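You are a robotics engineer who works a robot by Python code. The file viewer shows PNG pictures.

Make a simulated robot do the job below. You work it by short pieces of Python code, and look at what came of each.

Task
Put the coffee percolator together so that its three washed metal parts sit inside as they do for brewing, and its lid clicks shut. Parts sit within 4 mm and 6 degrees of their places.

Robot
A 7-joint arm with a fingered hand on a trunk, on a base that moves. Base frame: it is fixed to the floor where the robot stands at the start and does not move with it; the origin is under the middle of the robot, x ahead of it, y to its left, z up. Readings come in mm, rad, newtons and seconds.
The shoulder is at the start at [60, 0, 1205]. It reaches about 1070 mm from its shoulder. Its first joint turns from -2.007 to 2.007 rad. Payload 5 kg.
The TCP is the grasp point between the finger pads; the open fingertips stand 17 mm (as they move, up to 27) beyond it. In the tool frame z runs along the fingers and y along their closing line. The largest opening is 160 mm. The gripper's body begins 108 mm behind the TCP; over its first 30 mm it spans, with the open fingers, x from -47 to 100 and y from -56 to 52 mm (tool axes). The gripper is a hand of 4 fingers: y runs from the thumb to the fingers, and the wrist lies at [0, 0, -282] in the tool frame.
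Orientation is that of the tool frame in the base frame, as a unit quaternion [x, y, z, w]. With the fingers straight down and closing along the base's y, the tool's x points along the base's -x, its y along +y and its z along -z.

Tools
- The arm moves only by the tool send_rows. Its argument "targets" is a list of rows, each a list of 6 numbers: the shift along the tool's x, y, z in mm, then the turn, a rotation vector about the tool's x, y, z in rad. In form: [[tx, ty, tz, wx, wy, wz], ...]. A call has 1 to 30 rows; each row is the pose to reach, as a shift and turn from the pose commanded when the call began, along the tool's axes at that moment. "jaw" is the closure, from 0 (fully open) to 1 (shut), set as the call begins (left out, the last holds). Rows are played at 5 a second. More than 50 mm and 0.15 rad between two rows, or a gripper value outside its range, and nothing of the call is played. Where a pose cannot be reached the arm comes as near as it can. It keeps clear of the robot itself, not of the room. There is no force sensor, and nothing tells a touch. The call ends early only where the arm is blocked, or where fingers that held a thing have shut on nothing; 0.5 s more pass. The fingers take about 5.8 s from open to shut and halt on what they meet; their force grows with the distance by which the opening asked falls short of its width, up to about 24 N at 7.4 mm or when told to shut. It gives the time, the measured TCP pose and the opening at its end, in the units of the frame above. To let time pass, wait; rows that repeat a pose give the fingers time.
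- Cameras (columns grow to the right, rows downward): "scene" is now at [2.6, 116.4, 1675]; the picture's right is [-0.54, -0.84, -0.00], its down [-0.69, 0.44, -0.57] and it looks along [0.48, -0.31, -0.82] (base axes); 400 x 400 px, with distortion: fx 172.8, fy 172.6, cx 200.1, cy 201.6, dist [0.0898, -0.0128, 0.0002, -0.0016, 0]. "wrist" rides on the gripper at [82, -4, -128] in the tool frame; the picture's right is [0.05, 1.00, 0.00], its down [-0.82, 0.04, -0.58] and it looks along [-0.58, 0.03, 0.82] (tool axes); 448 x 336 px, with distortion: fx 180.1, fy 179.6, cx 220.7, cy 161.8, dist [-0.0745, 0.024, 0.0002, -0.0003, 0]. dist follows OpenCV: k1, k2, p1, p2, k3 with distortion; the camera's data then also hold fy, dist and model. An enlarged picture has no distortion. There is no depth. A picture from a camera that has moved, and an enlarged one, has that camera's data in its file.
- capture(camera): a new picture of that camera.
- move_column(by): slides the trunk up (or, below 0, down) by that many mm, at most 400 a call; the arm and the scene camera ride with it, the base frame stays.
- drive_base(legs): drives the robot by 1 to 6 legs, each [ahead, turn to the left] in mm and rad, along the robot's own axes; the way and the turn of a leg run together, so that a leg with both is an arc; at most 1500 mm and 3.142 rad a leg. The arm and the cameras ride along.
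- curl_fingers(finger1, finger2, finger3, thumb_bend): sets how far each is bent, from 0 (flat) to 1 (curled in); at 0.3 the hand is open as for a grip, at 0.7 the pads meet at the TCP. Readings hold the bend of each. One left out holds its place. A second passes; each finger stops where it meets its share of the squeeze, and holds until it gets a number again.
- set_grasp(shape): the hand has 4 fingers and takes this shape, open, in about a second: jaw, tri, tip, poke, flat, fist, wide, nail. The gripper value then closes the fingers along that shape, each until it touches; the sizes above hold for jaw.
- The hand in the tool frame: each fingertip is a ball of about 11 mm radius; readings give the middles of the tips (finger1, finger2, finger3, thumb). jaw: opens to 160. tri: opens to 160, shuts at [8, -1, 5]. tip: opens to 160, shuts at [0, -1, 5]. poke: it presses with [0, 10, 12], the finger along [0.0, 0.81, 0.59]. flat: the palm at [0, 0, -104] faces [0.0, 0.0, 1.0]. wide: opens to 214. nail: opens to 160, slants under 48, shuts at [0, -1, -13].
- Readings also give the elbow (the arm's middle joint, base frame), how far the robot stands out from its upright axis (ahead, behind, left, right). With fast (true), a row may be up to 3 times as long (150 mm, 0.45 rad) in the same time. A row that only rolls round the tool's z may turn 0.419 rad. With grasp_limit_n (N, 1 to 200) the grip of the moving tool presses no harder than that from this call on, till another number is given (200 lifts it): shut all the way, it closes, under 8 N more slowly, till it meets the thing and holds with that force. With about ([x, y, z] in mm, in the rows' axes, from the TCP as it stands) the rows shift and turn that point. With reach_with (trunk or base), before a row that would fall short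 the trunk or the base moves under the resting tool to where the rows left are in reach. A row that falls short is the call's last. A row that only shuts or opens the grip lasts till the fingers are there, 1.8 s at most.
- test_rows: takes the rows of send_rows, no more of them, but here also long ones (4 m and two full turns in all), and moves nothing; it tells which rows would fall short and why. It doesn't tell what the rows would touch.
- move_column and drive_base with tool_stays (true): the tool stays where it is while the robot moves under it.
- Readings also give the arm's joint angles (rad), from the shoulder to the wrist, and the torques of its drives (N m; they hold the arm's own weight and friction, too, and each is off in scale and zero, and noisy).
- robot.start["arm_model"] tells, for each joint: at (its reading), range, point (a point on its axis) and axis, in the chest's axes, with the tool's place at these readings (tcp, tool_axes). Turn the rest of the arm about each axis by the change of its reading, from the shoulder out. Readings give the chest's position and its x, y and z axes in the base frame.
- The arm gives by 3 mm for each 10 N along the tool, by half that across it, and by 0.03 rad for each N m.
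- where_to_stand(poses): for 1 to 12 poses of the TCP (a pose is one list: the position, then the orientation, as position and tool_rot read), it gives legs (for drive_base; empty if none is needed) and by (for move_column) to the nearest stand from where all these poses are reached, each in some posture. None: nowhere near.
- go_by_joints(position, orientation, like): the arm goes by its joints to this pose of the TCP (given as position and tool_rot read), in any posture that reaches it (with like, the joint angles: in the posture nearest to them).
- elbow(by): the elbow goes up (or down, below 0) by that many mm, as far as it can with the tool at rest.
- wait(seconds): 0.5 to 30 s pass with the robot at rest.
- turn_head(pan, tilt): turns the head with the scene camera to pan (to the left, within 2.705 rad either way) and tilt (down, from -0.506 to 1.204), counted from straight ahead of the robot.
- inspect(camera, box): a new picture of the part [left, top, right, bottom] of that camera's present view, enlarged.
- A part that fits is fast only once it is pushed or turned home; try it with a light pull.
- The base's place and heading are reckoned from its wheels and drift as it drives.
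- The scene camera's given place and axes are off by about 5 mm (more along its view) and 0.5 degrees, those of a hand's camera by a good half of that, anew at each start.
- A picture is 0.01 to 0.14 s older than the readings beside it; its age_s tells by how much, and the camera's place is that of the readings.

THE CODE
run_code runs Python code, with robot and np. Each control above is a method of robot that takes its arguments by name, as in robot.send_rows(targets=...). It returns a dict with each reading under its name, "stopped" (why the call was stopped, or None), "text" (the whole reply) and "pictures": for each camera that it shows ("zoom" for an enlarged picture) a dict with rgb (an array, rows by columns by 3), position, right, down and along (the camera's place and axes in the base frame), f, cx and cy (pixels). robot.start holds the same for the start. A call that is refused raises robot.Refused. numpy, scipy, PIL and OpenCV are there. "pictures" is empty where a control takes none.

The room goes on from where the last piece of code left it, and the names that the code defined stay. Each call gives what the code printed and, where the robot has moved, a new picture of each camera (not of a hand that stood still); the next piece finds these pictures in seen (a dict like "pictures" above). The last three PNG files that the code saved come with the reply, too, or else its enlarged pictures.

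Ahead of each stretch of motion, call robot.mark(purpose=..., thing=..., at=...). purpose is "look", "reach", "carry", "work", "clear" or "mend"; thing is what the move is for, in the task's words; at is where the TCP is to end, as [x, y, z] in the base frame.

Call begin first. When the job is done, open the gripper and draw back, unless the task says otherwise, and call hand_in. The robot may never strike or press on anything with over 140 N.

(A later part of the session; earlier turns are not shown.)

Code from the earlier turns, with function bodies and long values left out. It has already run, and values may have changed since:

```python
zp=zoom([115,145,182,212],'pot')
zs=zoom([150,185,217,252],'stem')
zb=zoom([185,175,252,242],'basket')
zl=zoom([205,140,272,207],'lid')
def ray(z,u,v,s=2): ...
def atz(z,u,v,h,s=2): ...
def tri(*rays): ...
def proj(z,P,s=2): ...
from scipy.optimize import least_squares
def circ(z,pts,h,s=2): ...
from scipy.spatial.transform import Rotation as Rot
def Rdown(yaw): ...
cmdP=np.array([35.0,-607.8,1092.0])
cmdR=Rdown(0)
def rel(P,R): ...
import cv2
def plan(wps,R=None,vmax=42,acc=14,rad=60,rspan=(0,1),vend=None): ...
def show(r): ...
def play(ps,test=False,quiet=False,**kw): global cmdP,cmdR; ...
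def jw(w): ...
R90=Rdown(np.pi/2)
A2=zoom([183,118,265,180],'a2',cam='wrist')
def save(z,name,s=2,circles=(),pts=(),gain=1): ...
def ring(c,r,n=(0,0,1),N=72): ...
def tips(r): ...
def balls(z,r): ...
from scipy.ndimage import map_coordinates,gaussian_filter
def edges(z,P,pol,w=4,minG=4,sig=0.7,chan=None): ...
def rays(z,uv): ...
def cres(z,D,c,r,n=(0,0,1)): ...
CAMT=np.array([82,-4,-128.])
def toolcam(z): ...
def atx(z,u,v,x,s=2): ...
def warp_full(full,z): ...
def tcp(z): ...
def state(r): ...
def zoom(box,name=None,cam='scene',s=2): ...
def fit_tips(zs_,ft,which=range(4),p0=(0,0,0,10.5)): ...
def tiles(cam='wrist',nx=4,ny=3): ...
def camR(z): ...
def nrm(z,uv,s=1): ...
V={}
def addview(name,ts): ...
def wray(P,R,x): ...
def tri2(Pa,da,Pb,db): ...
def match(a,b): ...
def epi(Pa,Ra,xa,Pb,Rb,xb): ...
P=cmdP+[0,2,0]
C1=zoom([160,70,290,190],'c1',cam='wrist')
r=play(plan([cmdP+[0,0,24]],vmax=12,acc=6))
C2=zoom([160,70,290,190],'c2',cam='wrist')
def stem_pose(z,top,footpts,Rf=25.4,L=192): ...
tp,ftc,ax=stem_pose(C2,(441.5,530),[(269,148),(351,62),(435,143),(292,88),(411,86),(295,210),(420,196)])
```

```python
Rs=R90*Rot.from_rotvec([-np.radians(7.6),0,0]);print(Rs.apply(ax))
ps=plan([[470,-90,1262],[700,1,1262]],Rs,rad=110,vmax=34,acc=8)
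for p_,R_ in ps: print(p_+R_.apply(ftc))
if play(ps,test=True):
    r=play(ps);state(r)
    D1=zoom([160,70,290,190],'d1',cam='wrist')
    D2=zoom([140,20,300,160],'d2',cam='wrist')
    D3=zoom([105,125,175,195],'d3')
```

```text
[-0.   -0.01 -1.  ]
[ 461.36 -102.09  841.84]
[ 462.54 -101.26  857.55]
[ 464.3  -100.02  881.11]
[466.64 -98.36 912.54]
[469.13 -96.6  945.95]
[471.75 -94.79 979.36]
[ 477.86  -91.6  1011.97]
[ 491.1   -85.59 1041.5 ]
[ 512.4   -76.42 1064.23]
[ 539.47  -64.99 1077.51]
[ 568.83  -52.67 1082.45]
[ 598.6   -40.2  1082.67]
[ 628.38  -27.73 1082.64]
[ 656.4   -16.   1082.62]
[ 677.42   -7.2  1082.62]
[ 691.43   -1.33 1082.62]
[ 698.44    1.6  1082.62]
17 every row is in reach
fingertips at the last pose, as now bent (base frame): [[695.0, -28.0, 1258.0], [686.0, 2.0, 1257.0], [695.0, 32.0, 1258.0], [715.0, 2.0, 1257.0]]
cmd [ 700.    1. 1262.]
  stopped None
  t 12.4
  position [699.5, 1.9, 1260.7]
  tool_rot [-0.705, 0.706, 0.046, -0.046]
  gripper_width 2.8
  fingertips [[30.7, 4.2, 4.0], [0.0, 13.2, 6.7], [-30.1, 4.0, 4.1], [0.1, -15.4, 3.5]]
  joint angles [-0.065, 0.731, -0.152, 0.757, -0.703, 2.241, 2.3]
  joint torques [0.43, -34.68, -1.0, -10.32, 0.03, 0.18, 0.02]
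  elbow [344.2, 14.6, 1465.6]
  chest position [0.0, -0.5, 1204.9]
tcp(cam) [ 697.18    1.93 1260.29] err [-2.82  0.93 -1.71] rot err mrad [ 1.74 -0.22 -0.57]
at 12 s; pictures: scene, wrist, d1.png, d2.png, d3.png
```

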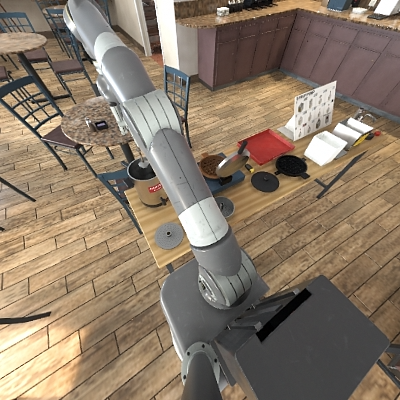

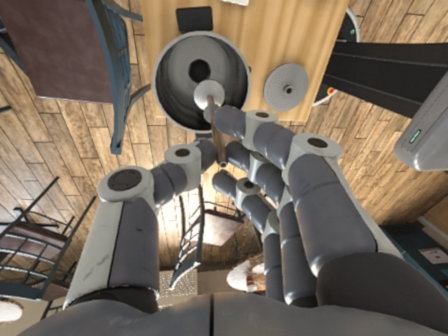

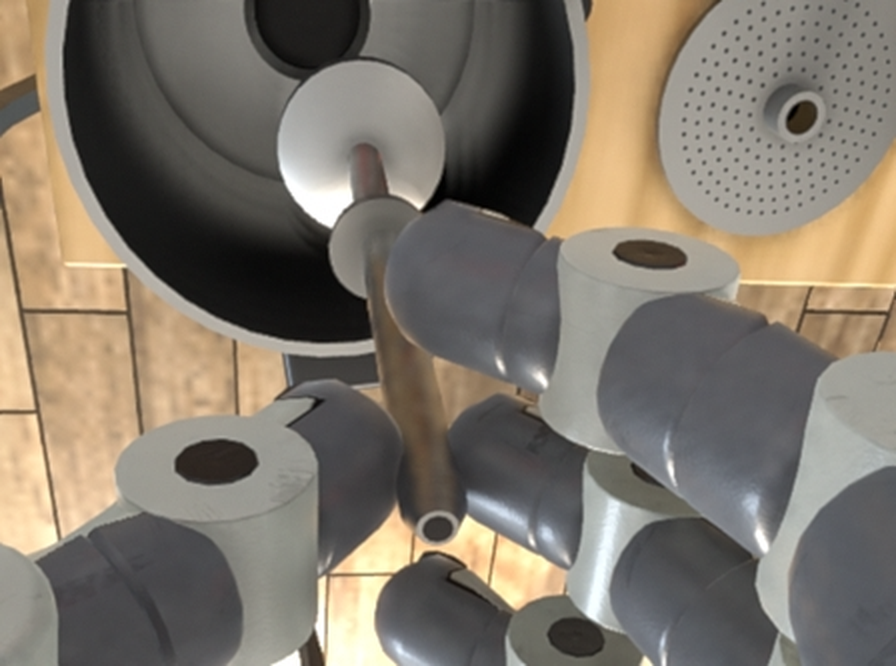

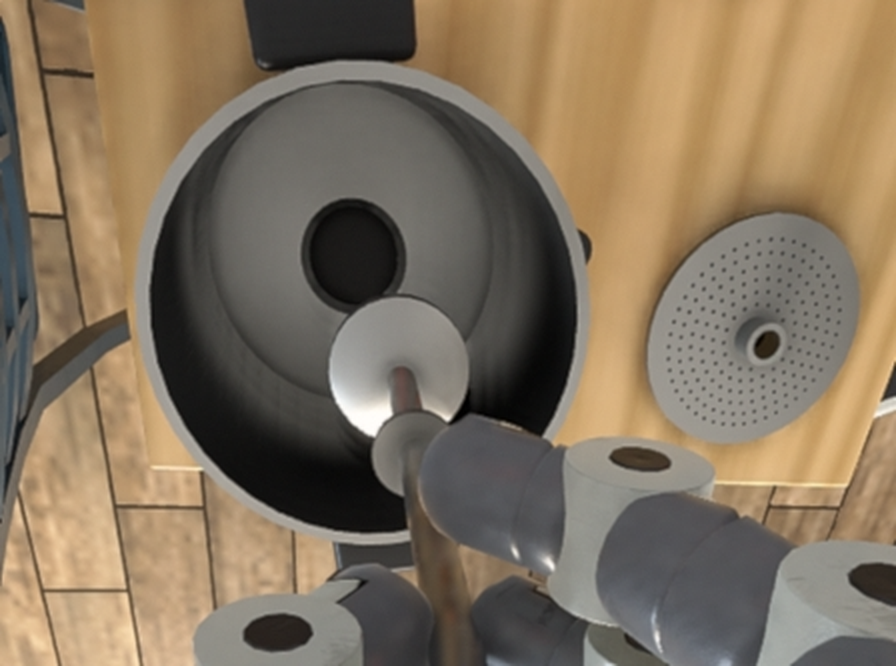

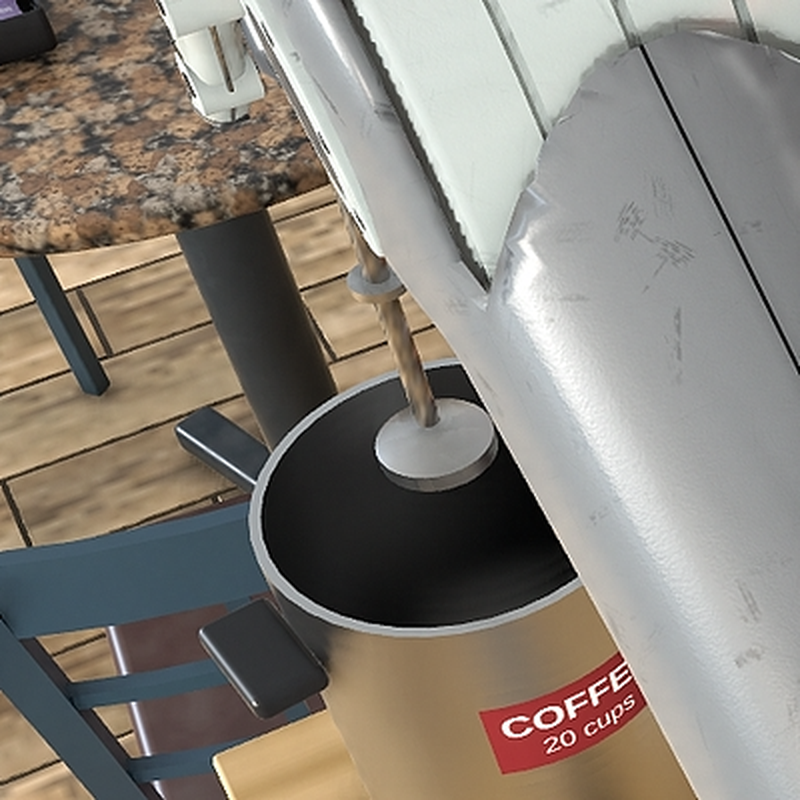

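```python
def fitcirc(zs_,p,pol,ws=(8,4,2),free=(0,1,2,3),minG=6,sel=None,v=True):
    p=np.array(p,float);free=list(free)
    if len(p)==4:p=np.r_[p,0,0]
    for w in ws:
        E=[(z_,edges(z_,ring(p[:3],p[3],(p[4],p[5],1),N=240),pol[i] if hasattr(pol,'__len__') else pol,w,minG)) for i,z_ in enumerate(zs_)]
        if sel: E=[(z_,e[sel(i,e)]) for i,(z_,e) in enumerate(E)]
        D=[(z_,rays(z_,e)) for z_,e in E]
        def fn(q):
            pp=p.copy();pp[free]=q
            return np.concatenate([cres(z_,d,pp[:3],pp[3],(pp[4],pp[5],1)) for z_,d in D])
        f=least_squares(fn,p[free],loss='cauchy',f_scale=0.15*w,x_scale=np.array([1,1,1,1,.01,.01])[free]);p[free]=f.x
    if v: print(p[:4],'tilt',np.degrees(p[4:]),'res %.2f'%np.median(np.abs(f.fun)),[len(e) for _,e in E])
    return p
print(circ(D2,[(150,290),(215,137),(360,80),(510,140),(577,300),(530,460),(370,533),(220,465)],1048))
c0=circ(D2,[(150,290),(215,137),(360,80),(510,140),(577,300),(370,533),(220,465)],1048)[0]
fitcirc([D2],[c0[0],c0[1],1048,c0[2]],1,free=(0,1,3))
POT=fitcirc([D2,zp],[c0[0],c0[1],1048,c0[2]],1)
fl=[(210,240),(240,130),(350,84),(450,135),(492,250),(470,330),(270,368),(225,315)]
wl=[(302,253),(352,198),(405,254),(335,308),(318,214),(390,215),(388,295)]
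wi=[(310,256),(352,207),(397,255),(345,303)]
for h in [820,830,840]: print(h,circ(D2,fl,h),circ(D2,wl,h),circ(D2,wi,h-6))
tp,ftc,ax=stem_pose(D1,(437.5,527.5),[(278,146),(360,60),(445,143),(301,85),(421,84),(304,207),(430,194)])
P,R=tcp(D1);print('foot world',P+R.apply(ftc),'top',P+R.apply(tp))
print('foot tri',tri(ray(D1,361,147),ray(D3,436,438)))
print('hub',tri(ray(D2,767,343),ray(A2,471,403)),tri(ray(D2,767,343),ray(zs,219,577)))
addview('D',tiles())
save(D2,'d2',circles=[ring(POT[:3],POT[3]),ring([*POT[:2],830],30)])
```

```text
(array([700.69,  -0.87,  83.35]), np.float64(1.0732915545909378))
[ 701.72   -0.69 1048.     83.06] tilt [0. 0.] res 0.08 [206]
[ 701.64   -0.38 1046.31   83.35] tilt [0. 0.] res 0.19 [206, 217]
820 (array([701.62,   3.69,  87.81]), np.float64(1.8675114035918767)) (array([700.92,   3.46,  31.72]), np.float64(1.338630442333809)) (array([700.76,   4.72,  27.47]), np.float64(0.18080537098845895))
830 (array([701.91,   2.21,  86.26]), np.float64(1.8345456371076097)) (array([701.22,   1.98,  31.16]), np.float64(1.315000518517504)) (array([701.07,   3.24,  26.99]), np.float64(0.17764719849900956))
840 (array([702.2 ,   0.73,  84.71]), np.float64(1.8015798123244195)) (array([701.52,   0.5 ,  30.6 ]), np.float64(1.291370763048043)) (array([701.37,   1.75,  26.51]), np.float64(0.17448902662473742))
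top [ -1.75   1.99 -13.27] foot [  0.33 -19.29 177.53] tilt deg [ 0.62 -6.35]
foot world [ 692.86    1.91 1081.77] top [ 696.96    3.66 1273.71]
foot tri (array([ 693.3 ,    1.13, 1082.29]), [np.float64(0.019042786766647776), np.float64(0.01904278676661966)])
hub (array([421.  ,  45.72, 835.86]), [np.float64(0.10632791333413907), np.float64(0.10632791333409242)]) (array([419.55,  46.75, 832.81]), [np.float64(0.4231191665665148), np.float64(0.42311916656645876)])
at 12 s; pictures: d2.png
```

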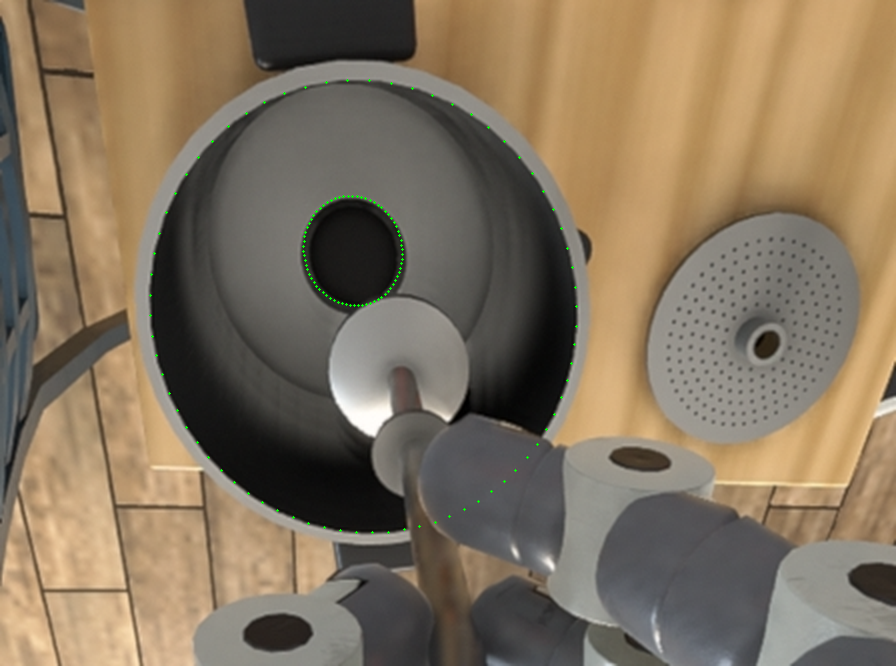

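```python
Rs=R90*Rot.from_rotvec([-np.radians(6.35),0,0])
ps=plan([[703.5,-0.8,1210],[703,-0.5,1050]],Rs,rad=40,vmax=32,acc=8,rspan=(0,.5))
if play(ps,test=True):
    r=play(ps);state(r)
    E1=zoom([160,70,290,190],'e1',cam='wrist')
    E2=zoom([170,65,246,122],'e2',cam='wrist')
    E3=zoom([115,140,182,207],'e3')
    E4=zoom([90,20,350,235],None,cam='wrist')
```

```text
10 every row is in reach
fingertips at the last pose, as now bent (base frame): [[699.0, -30.0, 1046.0], [690.0, 0.0, 1044.0], [699.0, 30.0, 1046.0], [718.0, 0.0, 1044.0]]
cmd [ 703.    -0.5 1050. ]
  stopped None
  t 14.8
  position [703.3, 0.4, 1050.5]
  tool_rot [-0.706, 0.706, 0.039, -0.038]
  gripper_width 2.7
  fingertips [[30.7, 4.2, 4.0], [0.0, 13.2, 6.7], [-30.1, 4.0, 4.1], [0.1, -15.4, 3.5]]
  joint angles [-0.056, 0.777, -0.096, 1.216, -0.365, 1.499, 2.663]
  joint torques [0.04, -34.2, -0.98, -10.52, -0.03, 0.33, 0.01]
  elbow [360.1, 12.4, 1452.7]
  chest position [0.0, -0.5, 1205.4]
tcp(cam) [ 703.46   -0.02 1049.41] err [ 0.46  0.48 -0.59] rot err mrad [3.15 1.08 0.87]
at 15 s; pictures: scene, wrist, e1.png, e2.png, e3.png
```

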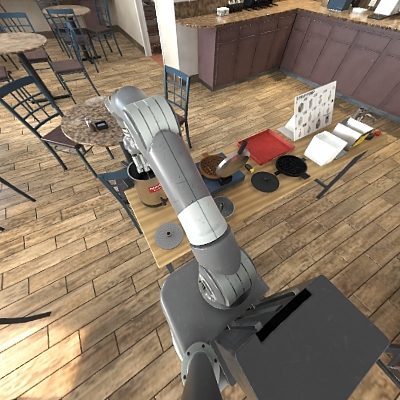

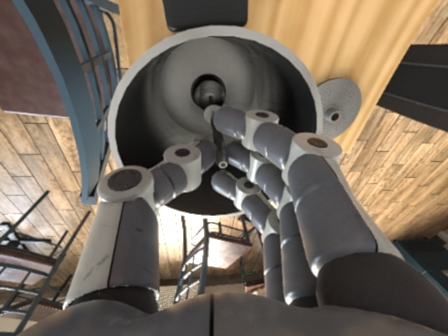

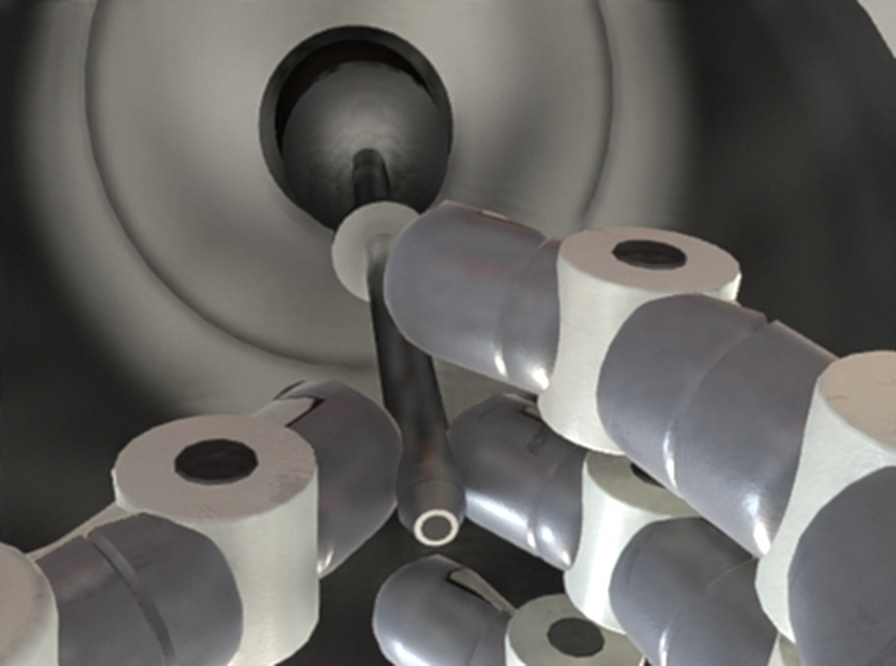

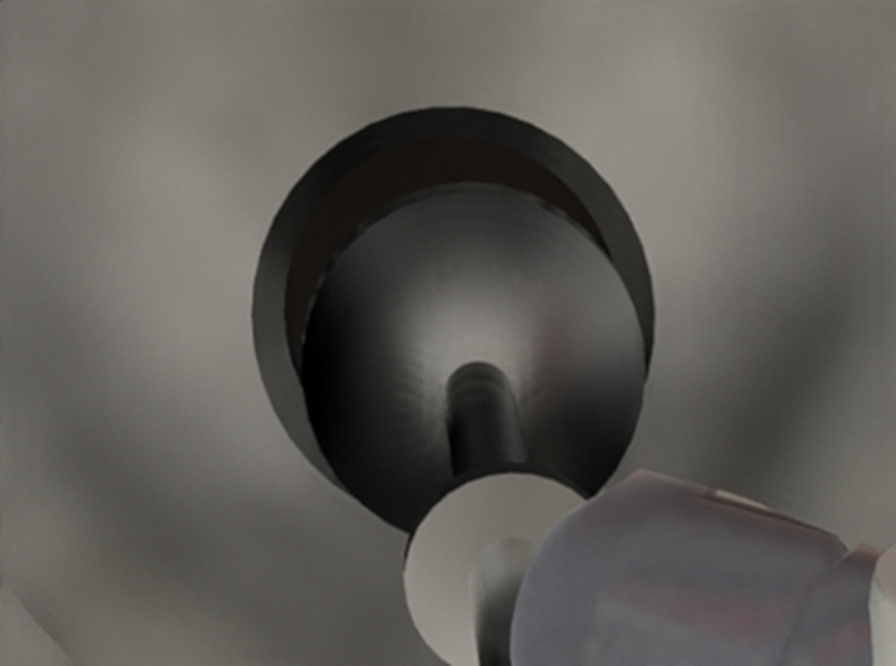

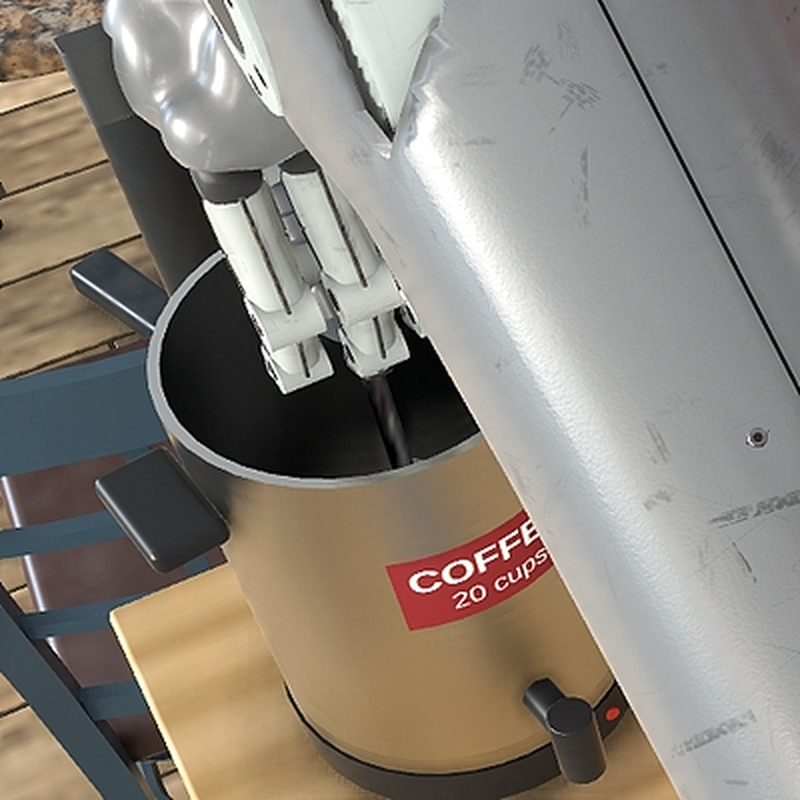

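```python
print('rim');pe=fitcirc([E4],POT,1,free=(0,1,2));fitcirc([E4,D2],POT,1)
print('well');we=fitcirc([E2],[701.5,0,845,30.4],1,ws=(14,6,3),free=(0,1,3));wd=fitcirc([D2],[701.5,0,845,30.4],1,ws=(3,2),free=(0,1,3))
W=fitcirc([E2,D2],we,1,ws=(3,2))
for h in [835,845,855]:print('floor',h,circ(E1,[(86,90),(97,0),(110,210),(190,310),(300,360),(612,90),(603,10),(594,205)],h))
for h in [825,835,840]:print('well in',h,circ(E2,[(285,315),(300,235),(360,165),(450,137),(540,162),(600,225)],h))
tp,ftc,ax=stem_pose(E1,(436,526.5),[tuple(proj(E1,atz(E2,*q,870))[0]) for q in [(305,370),(318,445),(380,517),(340,258),(470,188),(600,245),(645,365),(620,468)]])
P,R=tcp(E1);print('foot world',P+R.apply(ftc),'top',P+R.apply(tp))
save(E2,'e2',gain=2.0,circles=[ring(we[:3],we[3])])
```

```text
rim
[ 703.45   -0.42 1048.28   83.35] tilt [0. 0.] res 0.08 [167]
[ 701.8    -1.03 1049.45   82.71] tilt [0. 0.] res 0.10 [73, 207]
well
[703.08   1.89 845.    31.8 ] tilt [0. 0.] res 0.03 [182]
[701.75   0.63 845.    31.21] tilt [0. 0.] res 0.10 [209]
[703.17   0.54 850.33  31.36] tilt [0. 0.] res 0.35 [172, 206]
floor 835 (array([702.33,   4.49,  88.07]), np.float64(0.7877305442993077))
floor 845 (array([702.91,   1.94,  85.49]), np.float64(0.7646231051329693))
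floor 855 (array([703.48,  -0.61,  82.91]), np.float64(0.7415155767556314))
well in 825 (array([701.9 ,   5.88,  28.32]), np.float64(0.1381466042830084))
well in 835 (array([702.47,   3.36,  27.51]), np.float64(0.13420968195941896))
well in 840 (array([702.76,   2.1 ,  27.11]), np.float64(0.13224122063395782))
top [ -0.36   1.68 -14.96] foot [ -1.11 -17.75 176.06] tilt deg [-0.23 -5.8 ]
foot world [701.43   1.65 872.47] top [ 703.46    0.29 1064.46]
at 15 s; pictures: e2.png
```

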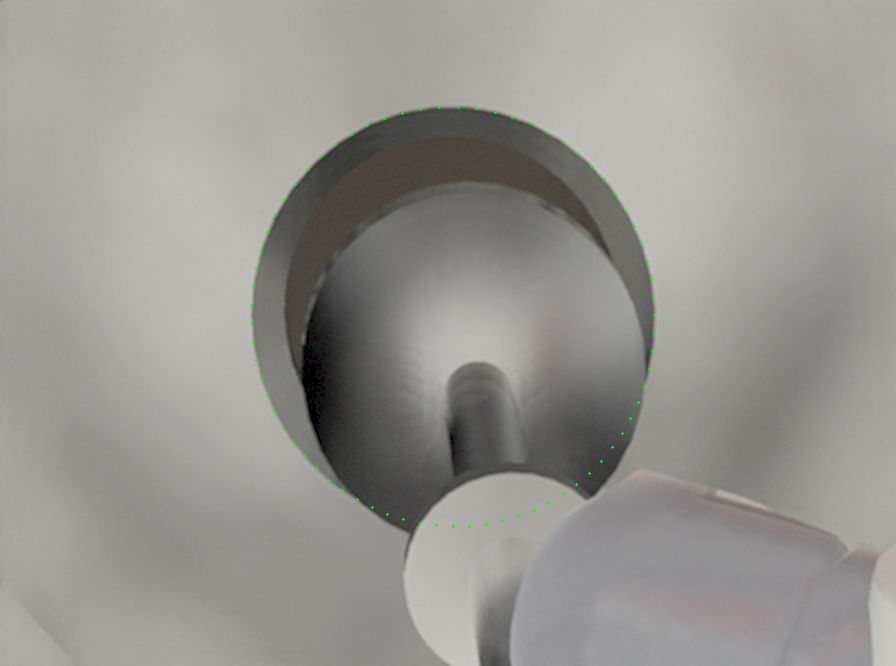

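```python
Rs=R90*Rot.from_rotvec([-np.radians(5.8),0,0])
ps=[(np.array([703.2,-1.8,z_]),Rs) for z_ in (1047,1042,1037,1032,1028,1025)]
r=play(ps);state(r)
F1=zoom([160,70,290,190],'e1',cam='wrist')
F2=zoom([170,65,246,122],None,cam='wrist');save(F2,'e2',gain=2)
F4=zoom([90,20,350,235],None,cam='wrist');pe=fitcirc([F4],POT,1,free=(0,1,2))
```

```text
cmd [ 703.2   -1.8 1025. ]
  stopped None
  t 16.3
  position [703.4, -0.1, 1025.3]
  tool_rot [-0.706, 0.707, 0.036, -0.037]
  gripper_width 2.6
  fingertips [[30.7, 4.2, 4.0], [0.0, 13.2, 6.7], [-30.1, 4.0, 4.1], [0.1, -15.4, 3.5]]
  joint angles [-0.058, 0.798, -0.098, 1.246, -0.337, 1.426, 2.69]
  joint torques [-0.13, -34.46, -1.12, -9.66, -0.22, 0.21, 0.04]
  elbow [363.3, 16.0, 1448.3]
  chest position [0.0, -0.4, 1205.4]
tcp(cam) [ 702.12   -2.52 1024.21] err [-1.08 -0.72 -0.79] rot err mrad [-1.57  4.45  1.17]
[ 701.88   -1.92 1048.64   83.35] tilt [0. 0.] res 0.07 [142]
at 16 s; pictures: scene, wrist, e1.png, e2.png
```

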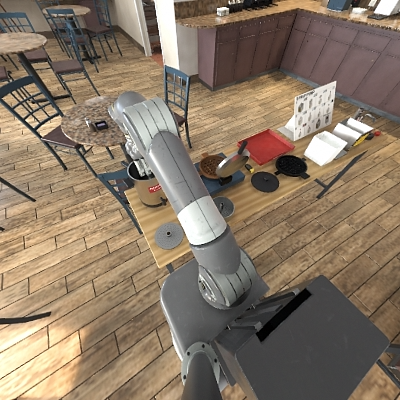

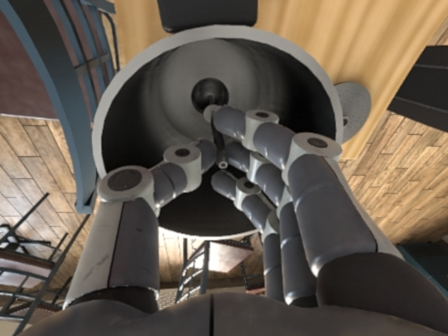

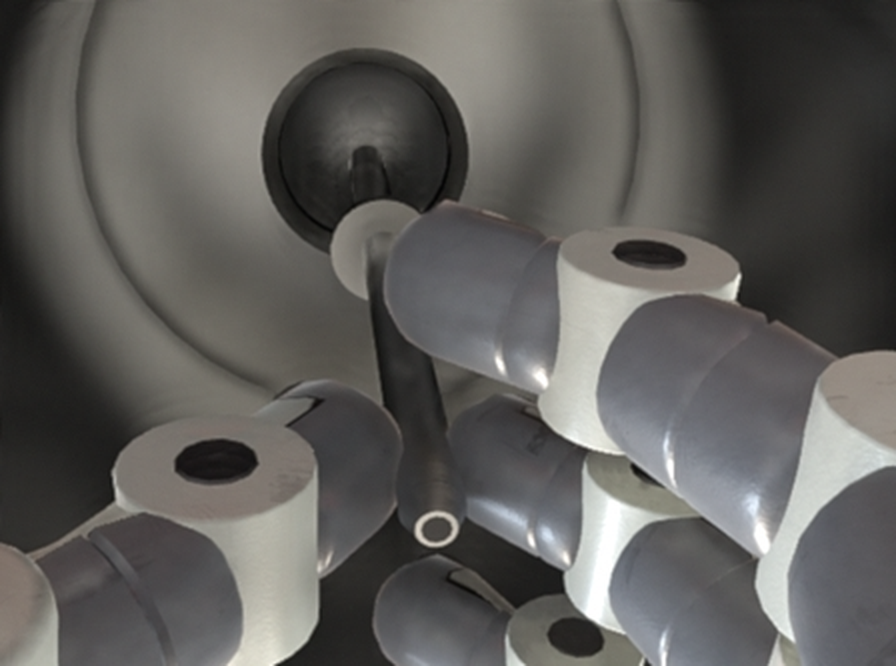

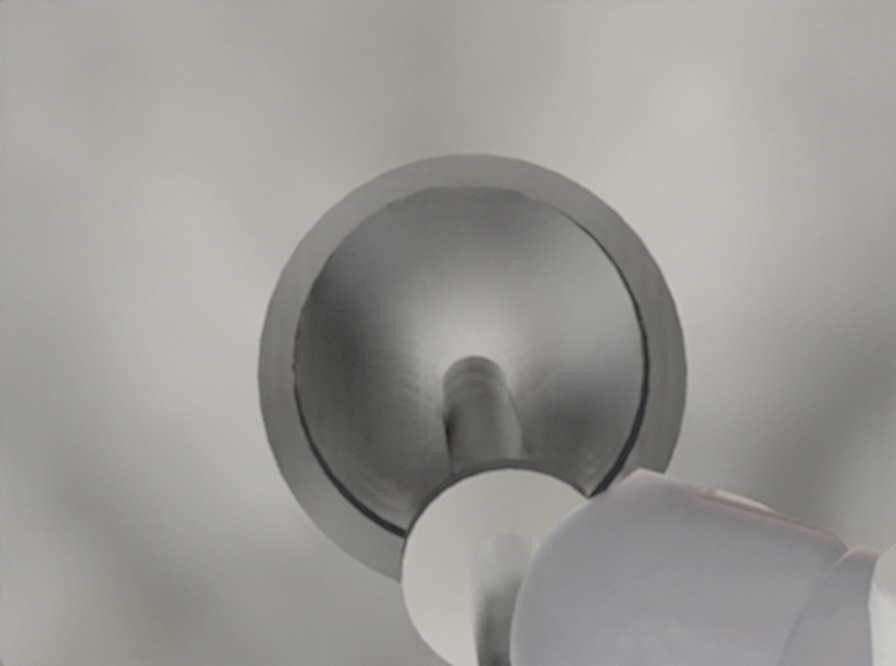

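```python
ps=[(np.array([703.2,-1.6,z_]),Rs) for z_ in (1023,1021)]
r=play(ps);state(r)
G1=zoom([160,70,290,190],'e1',cam='wrist')
G2=zoom([170,65,246,122],None,cam='wrist');save(G2,'e2',gain=2)
G4=zoom([90,20,350,235],None,cam='wrist');pe=fitcirc([G4],POT,1,free=(0,1,2))
```

```text
cmd [ 703.2   -1.6 1021. ]
  stopped None
  t 17.2
  position [702.5, -1.6, 1024.1]
  tool_rot [-0.706, 0.706, 0.035, -0.037]
  gripper_width 2.6
  fingertips [[30.7, 4.2, 4.0], [0.0, 13.2, 6.7], [-30.1, 4.0, 4.1], [0.0, -15.4, 3.0]]
  joint angles [-0.038, 0.798, -0.066, 1.246, -0.36, 1.422, 2.705]
  joint torques [-0.37, -29.7, -0.72, -8.78, -0.15, -0.05, -0.02]
  elbow [361.0, 10.4, 1444.4]
  chest position [-0.4, -0.7, 1205.0]
tcp(cam) [ 702.42   -1.52 1023.51] err [-0.78  0.08  2.51] rot err mrad [-3.32  1.21  0.1 ]
[ 701.67   -0.47 1048.58   83.35] tilt [0. 0.] res 0.07 [141]
at 17 s; pictures: scene, wrist, e1.png, e2.png
```

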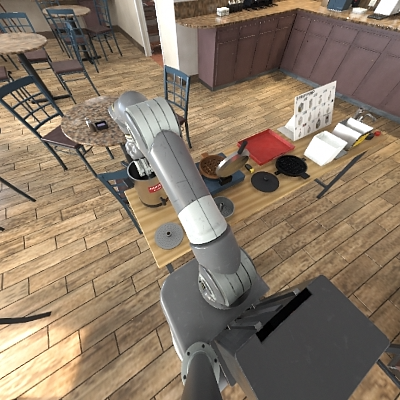

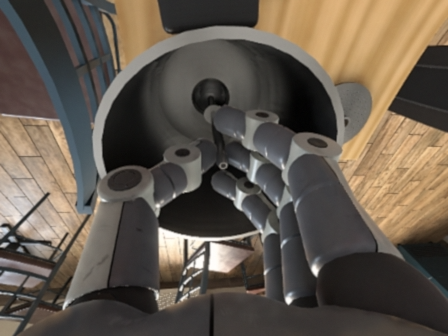

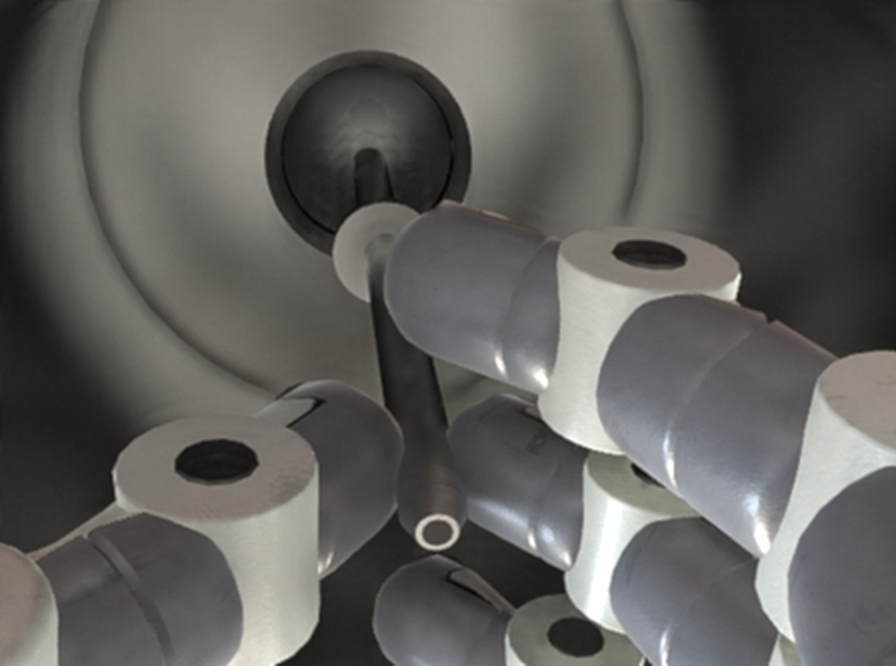

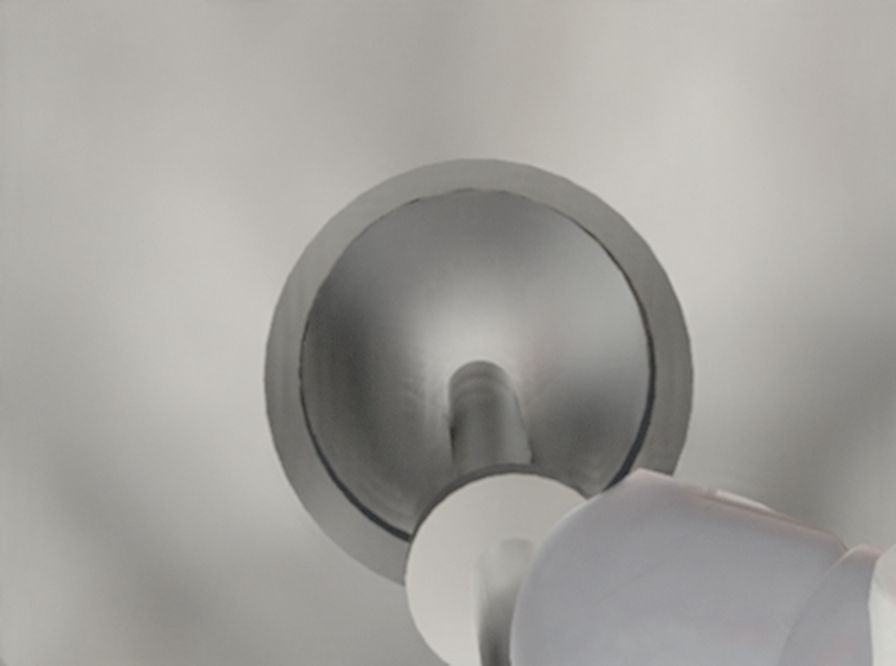

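```python
robot.mark(purpose='clear',thing='pump stem',at=[702,-1,1135])
r=play([(np.array([703.0,-1.4,1024]),Rs)]*3,jaw=jw(34),quiet=True);print(r['fingertips'])
H0=zoom([160,70,290,190],None,cam='wrist');H04=zoom([90,20,350,235],None,cam='wrist')
Rb=R90*Rot.from_rotvec([-np.radians(5.0),0,0])
if r['gripper_width']>25:
    r=play(plan([[702.5,-1,1135]],Rb,vmax=30,acc=10));state(r)
    H1=zoom([175,70,251,127],None,cam='wrist');save(H1,'e1',gain=1.6)
    H4=zoom([120,25,300,160],'e2',cam='wrist');pe=fitcirc([H4],POT,1,free=(0,1,2))
    H3=zoom([115,140,182,207],'e3')
```

```text
[[29.5, 24.4, 5.8], [-0.4, 27.2, 6.8], [-30.2, 25.5, 6.1], [-0.8, -29.5, 4.1]]
cmd [ 702.5   -1.  1135. ]
  stopped None
  t 19.8
  position [701.6, 0.5, 1135.8]
  tool_rot [0.707, -0.706, -0.029, 0.03]
  gripper_width 34.6
  fingertips [[29.9, 27.2, 5.4], [-0.4, 27.2, 6.8], [-30.2, 26.6, 5.9], [-0.4, -30.3, 3.7]]
  joint angles [-0.059, 0.686, -0.105, 1.147, -0.44, 1.669, 2.599]
  joint torques [-0.34, -32.92, -1.44, -10.53, -0.12, 0.29, -0.06]
  elbow [337.5, 10.8, 1479.9]
  chest position [0.3, -0.4, 1204.9]
tcp(cam) [ 701.77   -0.83 1134.92] err [-0.73  0.17 -0.08] rot err mrad [ 0.03 -1.38  2.02]
[ 702.25   -0.7  1047.97   83.35] tilt [0. 0.] res 0.07 [148]
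at 20 s; pictures: scene, wrist, e1.png, e2.png, e3.png
```

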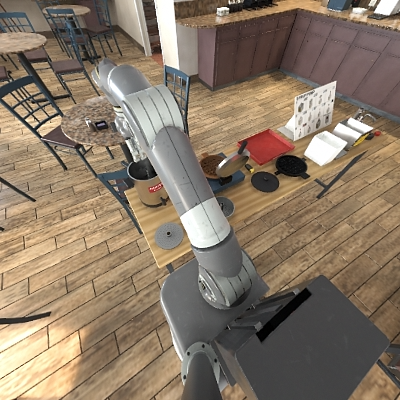

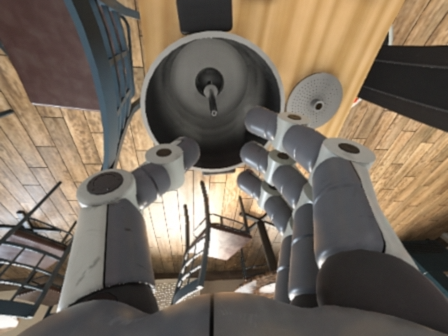

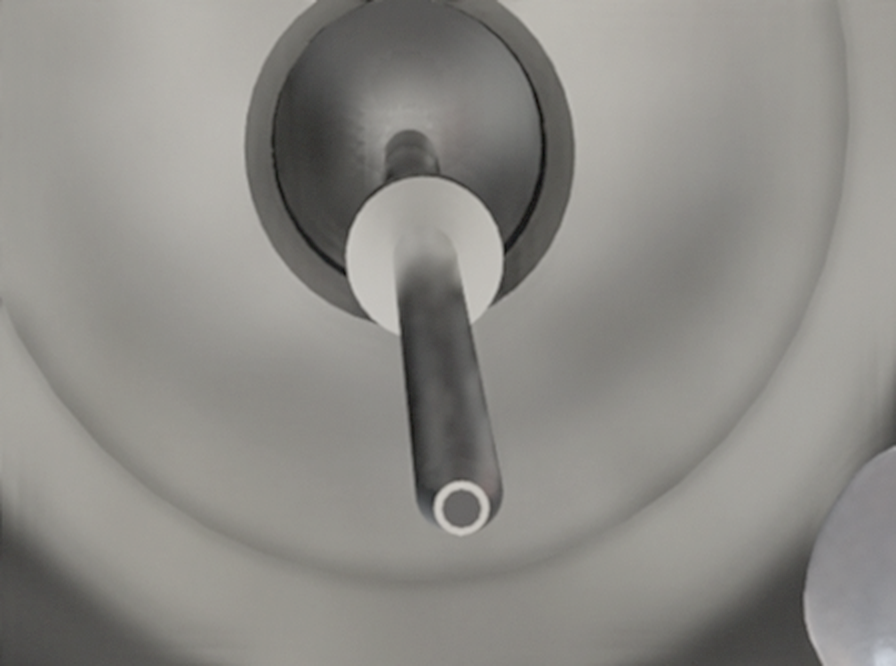

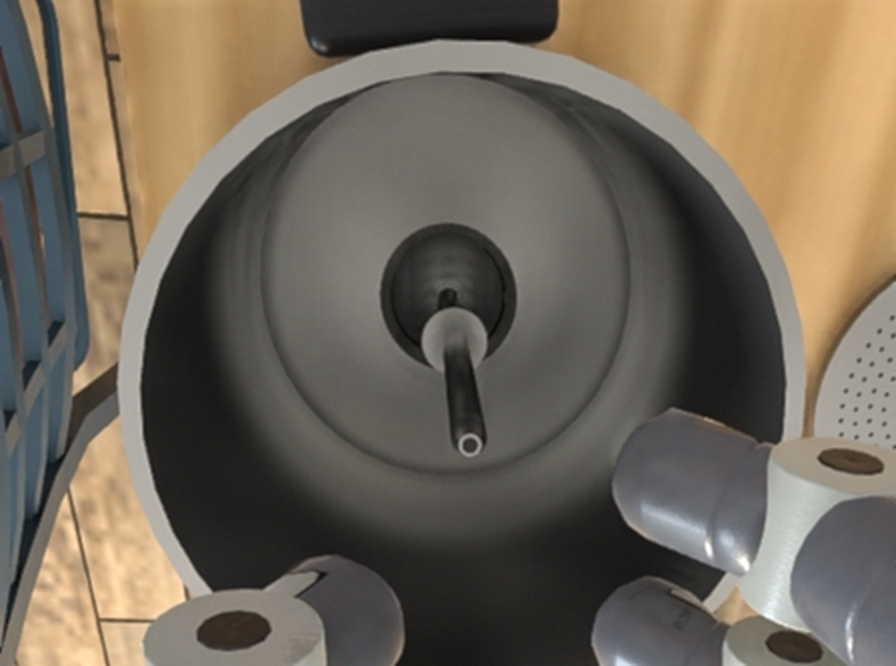

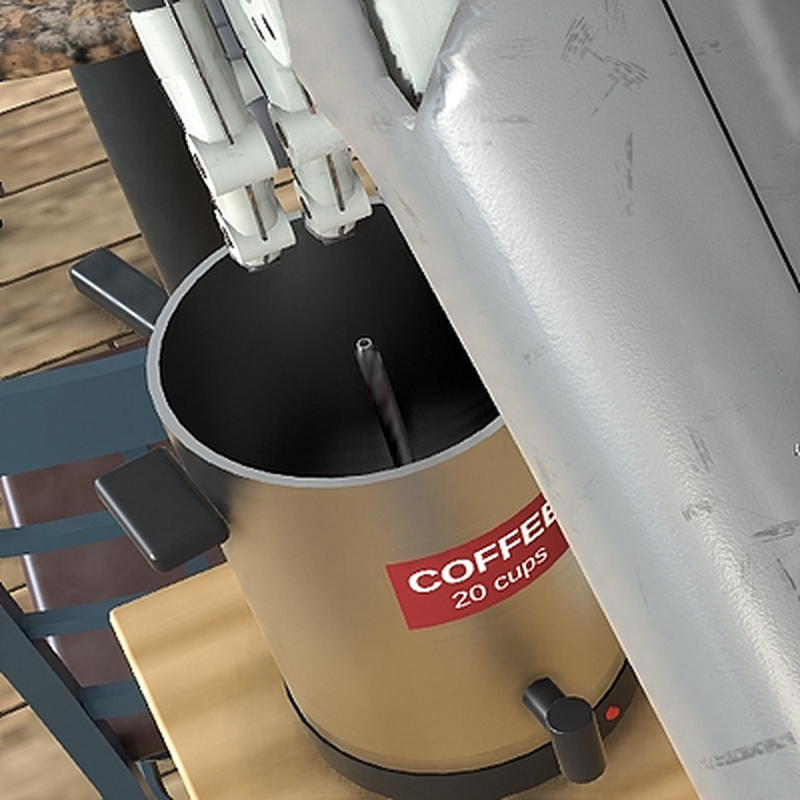

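```python
print('stem top',tri(ray(H1,461.5,508),ray(H3,364,343)))
print('rim');fitcirc([H4,H3],POT,1)
for h in [1038,1040,1042]: print(atz(H1,461.5,508,h))
Dl=np.array([ray(zl,*q)[1] for q in [(192,400),(230,315),(320,240),(420,197),(490,186),(523,205),(500,262),(420,337),(320,405),(230,440)]])
f=least_squares(lambda p:cres(zl,Dl,[p[0],-403,p[1]],p[2],[np.cos(p[3]),-0.035,np.sin(p[3])]),[500,1000,100,0.3]);print(f.x,np.abs(f.fun).max())
p=f.x;print(ring([p[0],-403,p[1]],p[2],[np.cos(p[3]),-0.035,np.sin(p[3])],12))
print('basket');bk=fitcirc([zb],[385.7,-270,864,71],0,ws=(3,2),free=(0,1,3))
save(V['B']['t'][2],'b1');save(zb,'basket',circles=[ring(bk[:3],bk[3])])
```

```text
stem top (array([ 702.46,   -0.94, 1038.75]), [np.float64(0.030594997597237363), np.float64(0.030594997597280123)])
rim
[ 702.13   -0.57 1046.29   83.61] tilt [0. 0.] res 0.17 [146, 132]
[ 702.4   -0.7 1038. ]
[ 702.53   -1.43 1040.  ]
[ 702.66   -2.17 1042.  ]
[ 481.1  1026.89   86.72    0.24] 6.570530401974537
[[ 501.69 -403.    942.66]
 [ 500.4  -359.67  954.3 ]
 [ 493.95 -327.95  985.4 ]
 [ 484.04 -316.34 1027.61]
 [ 473.35 -327.95 1069.64]
 [ 464.74 -359.67 1100.21]
 [ 460.51 -403.   1111.13]
 [ 461.79 -446.33 1099.49]
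 [ 468.25 -478.05 1068.39]
 [ 478.15 -489.66 1026.17]
 [ 488.84 -478.05  984.15]
 [ 497.46 -446.33  953.58]]
basket
[ 387.51 -272.5   864.     70.13] tilt [0. 0.] res 0.26 [160]
at 20 s; pictures: b1.png, basket.png
```

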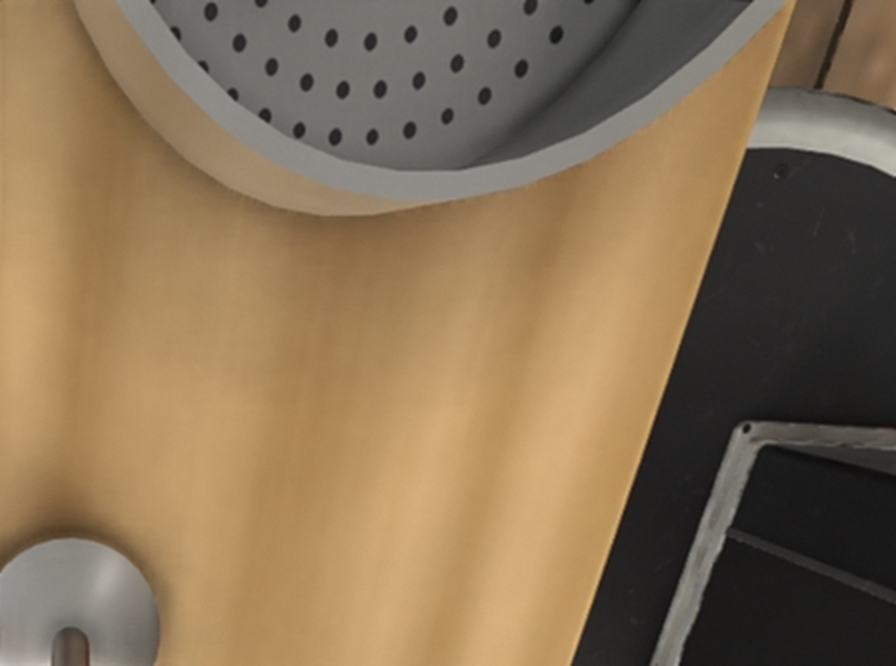

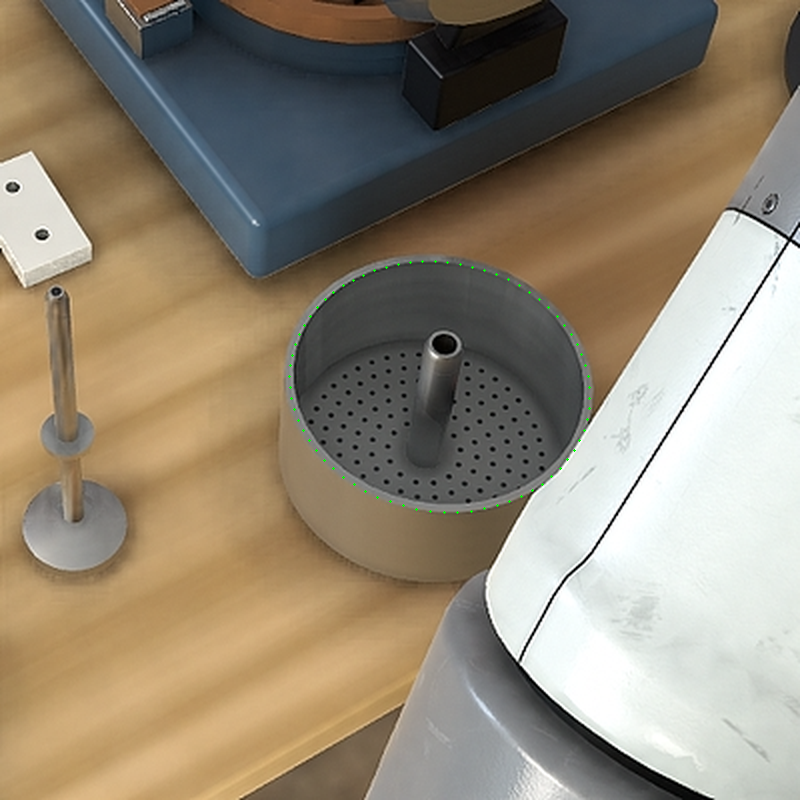

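```python
ps=plan([[540,-50,1120],[392,-170,1000],[386,-269,948]],Rb,rad=90,vmax=42,acc=12)
if play(ps,test=True):
    robot.mark(purpose='reach',thing='coffee basket',at=[386,-269,890])
    r=play(ps,jaw=jw(44));state(r)
    I1=zoom([150,50,290,170],'i1',cam='wrist')
    I2=zoom([180,85,256,142],'i2',cam='wrist')
    addview('I',tiles())
```

```text
15 every row is in reach
fingertips at the last pose, as now bent (base frame): [[359.0, -299.0, 944.0], [359.0, -269.0, 944.0], [359.0, -239.0, 944.0], [416.0, -269.0, 941.0]]
cmd [ 386. -269.  948.]
  stopped None
  t 23.2
  position [387.0, -270.0, 947.5]
  tool_rot [-0.706, 0.707, 0.03, -0.03]
  gripper_width 44.1
  fingertips [[30.1, 31.5, 6.2], [-0.4, 32.1, 6.7], [-29.4, 31.8, 5.7], [-0.1, -34.5, 4.2]]
  joint angles [0.445, 0.447, -0.239, 2.143, -0.103, 0.731, 2.215]
  joint torques [-0.15, -22.92, -2.01, -6.29, -0.17, 0.08, -0.01]
  elbow [240.8, -95.5, 1541.1]
  chest position [-0.3, -0.9, 1205.8]
tcp(cam) [ 385.76 -269.93  946.52] err [-0.24 -0.93 -1.48] rot err mrad [0.8  0.91 2.23]
at 23 s; pictures: scene, wrist, i1.png, i2.png
```

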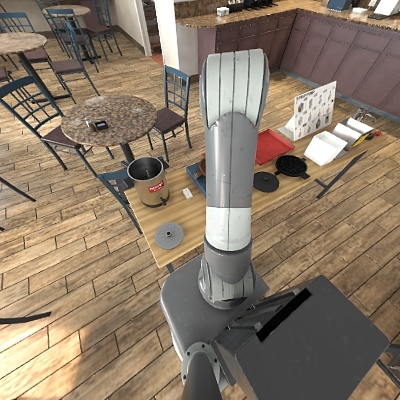

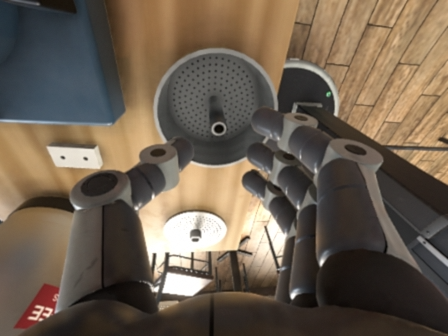

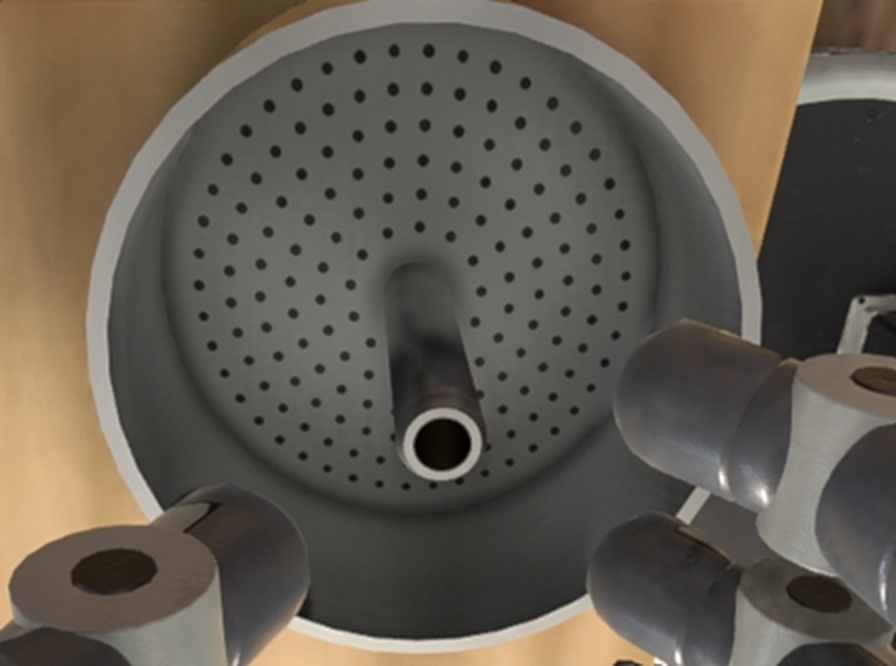

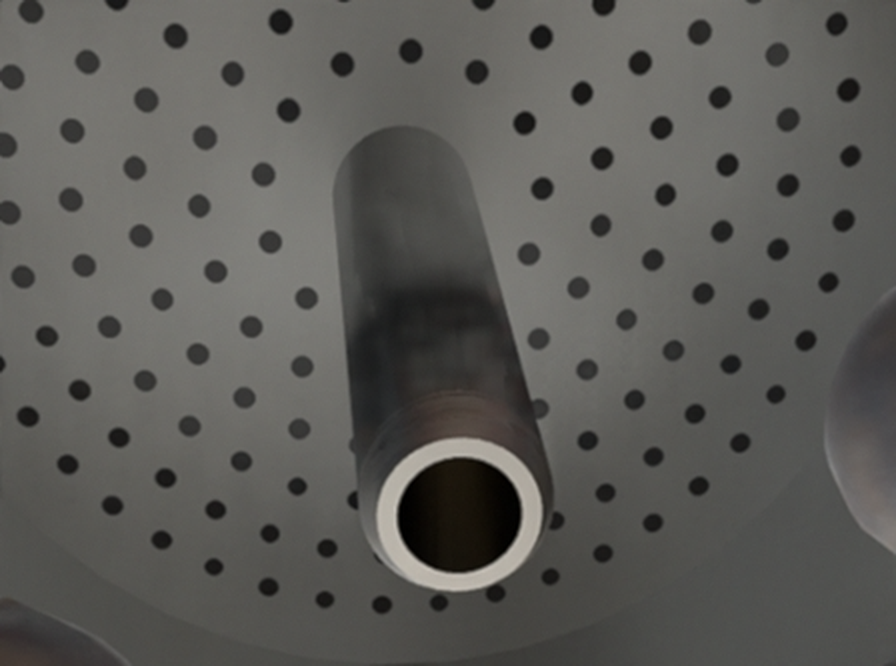

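```python
BT,e_=tri(ray(I2,459.5,514.5),ray(zb,444,344.5));print('tube top',BT,e_)
fitcirc([I2],[*BT,5.7],1,ws=(4,2),free=(0,1,3));fitcirc([I2],[*BT,7.7],-1,ws=(4,2),free=(0,1,3))
def dots(z,rmax=8):
    g=z['rgb'].mean(2).astype(np.float32);g=gaussian_filter(g,0.6)
    k=cv2.getStructuringElement(cv2.MORPH_ELLIPSE,(2*rmax+1,2*rmax+1));cl=cv2.morphologyEx(g,cv2.MORPH_CLOSE,k)
    bh=(cl-g)/(cl+5);n,lab,st,cen=cv2.connectedComponentsWithStats((bh>0.22).astype(np.uint8))
    out=[]
    for i in range(1,n):
        x,y,w,h,a=st[i]
        if 4<=a and max(w,h)<=2*rmax and max(w,h)<1.8*min(w,h) and a>0.55*w*h and x>0 and y>0 and x+w<g.shape[1] and y+h<g.shape[0]:
            yy,xx=np.nonzero(lab==i);ww=bh[yy,xx]-0.2;out.append([(xx*ww).sum()/ww.sum(),(yy*ww).sum()/ww.sum()])
    return np.array(out)
dd=dots(I1,6);print(len(dd))
for h in [802,806,810]:
    Q=np.array([atz(I1,u,v,h,1)[:2] for u,v in dd]);c=atz(I1,420,297,h)[:2]
    for it in range(4):
        rr=np.linalg.norm(Q-c,axis=1);m=(rr>53.5)&(rr<64)
        f=least_squares(lambda p:np.linalg.norm(Q[m]-p[:2],axis=1)-p[2],[*c,58],loss='cauchy');c=f.x[:2]
    print(h,f.x,m.sum(),np.abs(f.fun).mean())
print(np.sort(np.linalg.norm(Q-c,axis=1))[::4])
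for h in [868,872,876]:
    c0=circ(I1,[(108,320),(185,130),(430,22),(660,140),(740,290),(440,638),(160,510)],h)[0]
    fitcirc([I1],[c0[0],c0[1],h,c0[2]],1,ws=(3,2),free=(0,1,3))
print('outer',circ(I1,[(86,320),(170,110),(680,125),(761,300),(440,654),(147,520)],872),'tube base',circ(I2,[(333,200),(352,146),(402,126),(450,143),(471,188)],806))
save(I1,'i1',pts=dd*2+.5)
```

```text
tube top [ 384.64 -270.08  899.17] [np.float64(1.1739628636027972), np.float64(1.1739628636028467)]
[ 383.69 -270.65  899.17    5.8 ] tilt [0. 0.] res 0.01 [240]
[ 383.79 -270.58  899.17    7.76] tilt [0. 0.] res 0.04 [172]
162
802 [ 383.64 -270.5    59.34] 44 0.0184843930571408
806 [ 383.9  -271.7    58.46] 44 0.01821353276816059
810 [ 384.16 -272.9    57.59] 44 0.01794261348402496
[ 15.03  17.84  17.91  25.75  25.8   25.83  25.85  33.67  33.72  33.75
  33.77  33.79  41.61  41.65  41.67  41.69  41.7   41.74  41.75  49.6
  49.64  49.65  49.66  49.67  49.67  49.68  49.7   49.72  57.56  57.57
  57.58  57.58  57.59  57.59  57.6   57.6   57.6   57.61  57.77 113.46
 135.82]
[ 383.52 -269.77  868.     70.02] tilt [0. 0.] res 0.06 [184]
[ 383.86 -271.37  872.     68.65] tilt [0. 0.] res 0.05 [184]
[ 384.21 -272.97  876.     67.29] tilt [0. 0.] res 0.05 [184]
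outer (array([ 384.24, -270.4 ,   72.74]), np.float64(1.100143333214234)) tube base (array([ 383.83, -271.84,    8.98]), np.float64(0.12498407353542262))
at 23 s; pictures: i1.png
```

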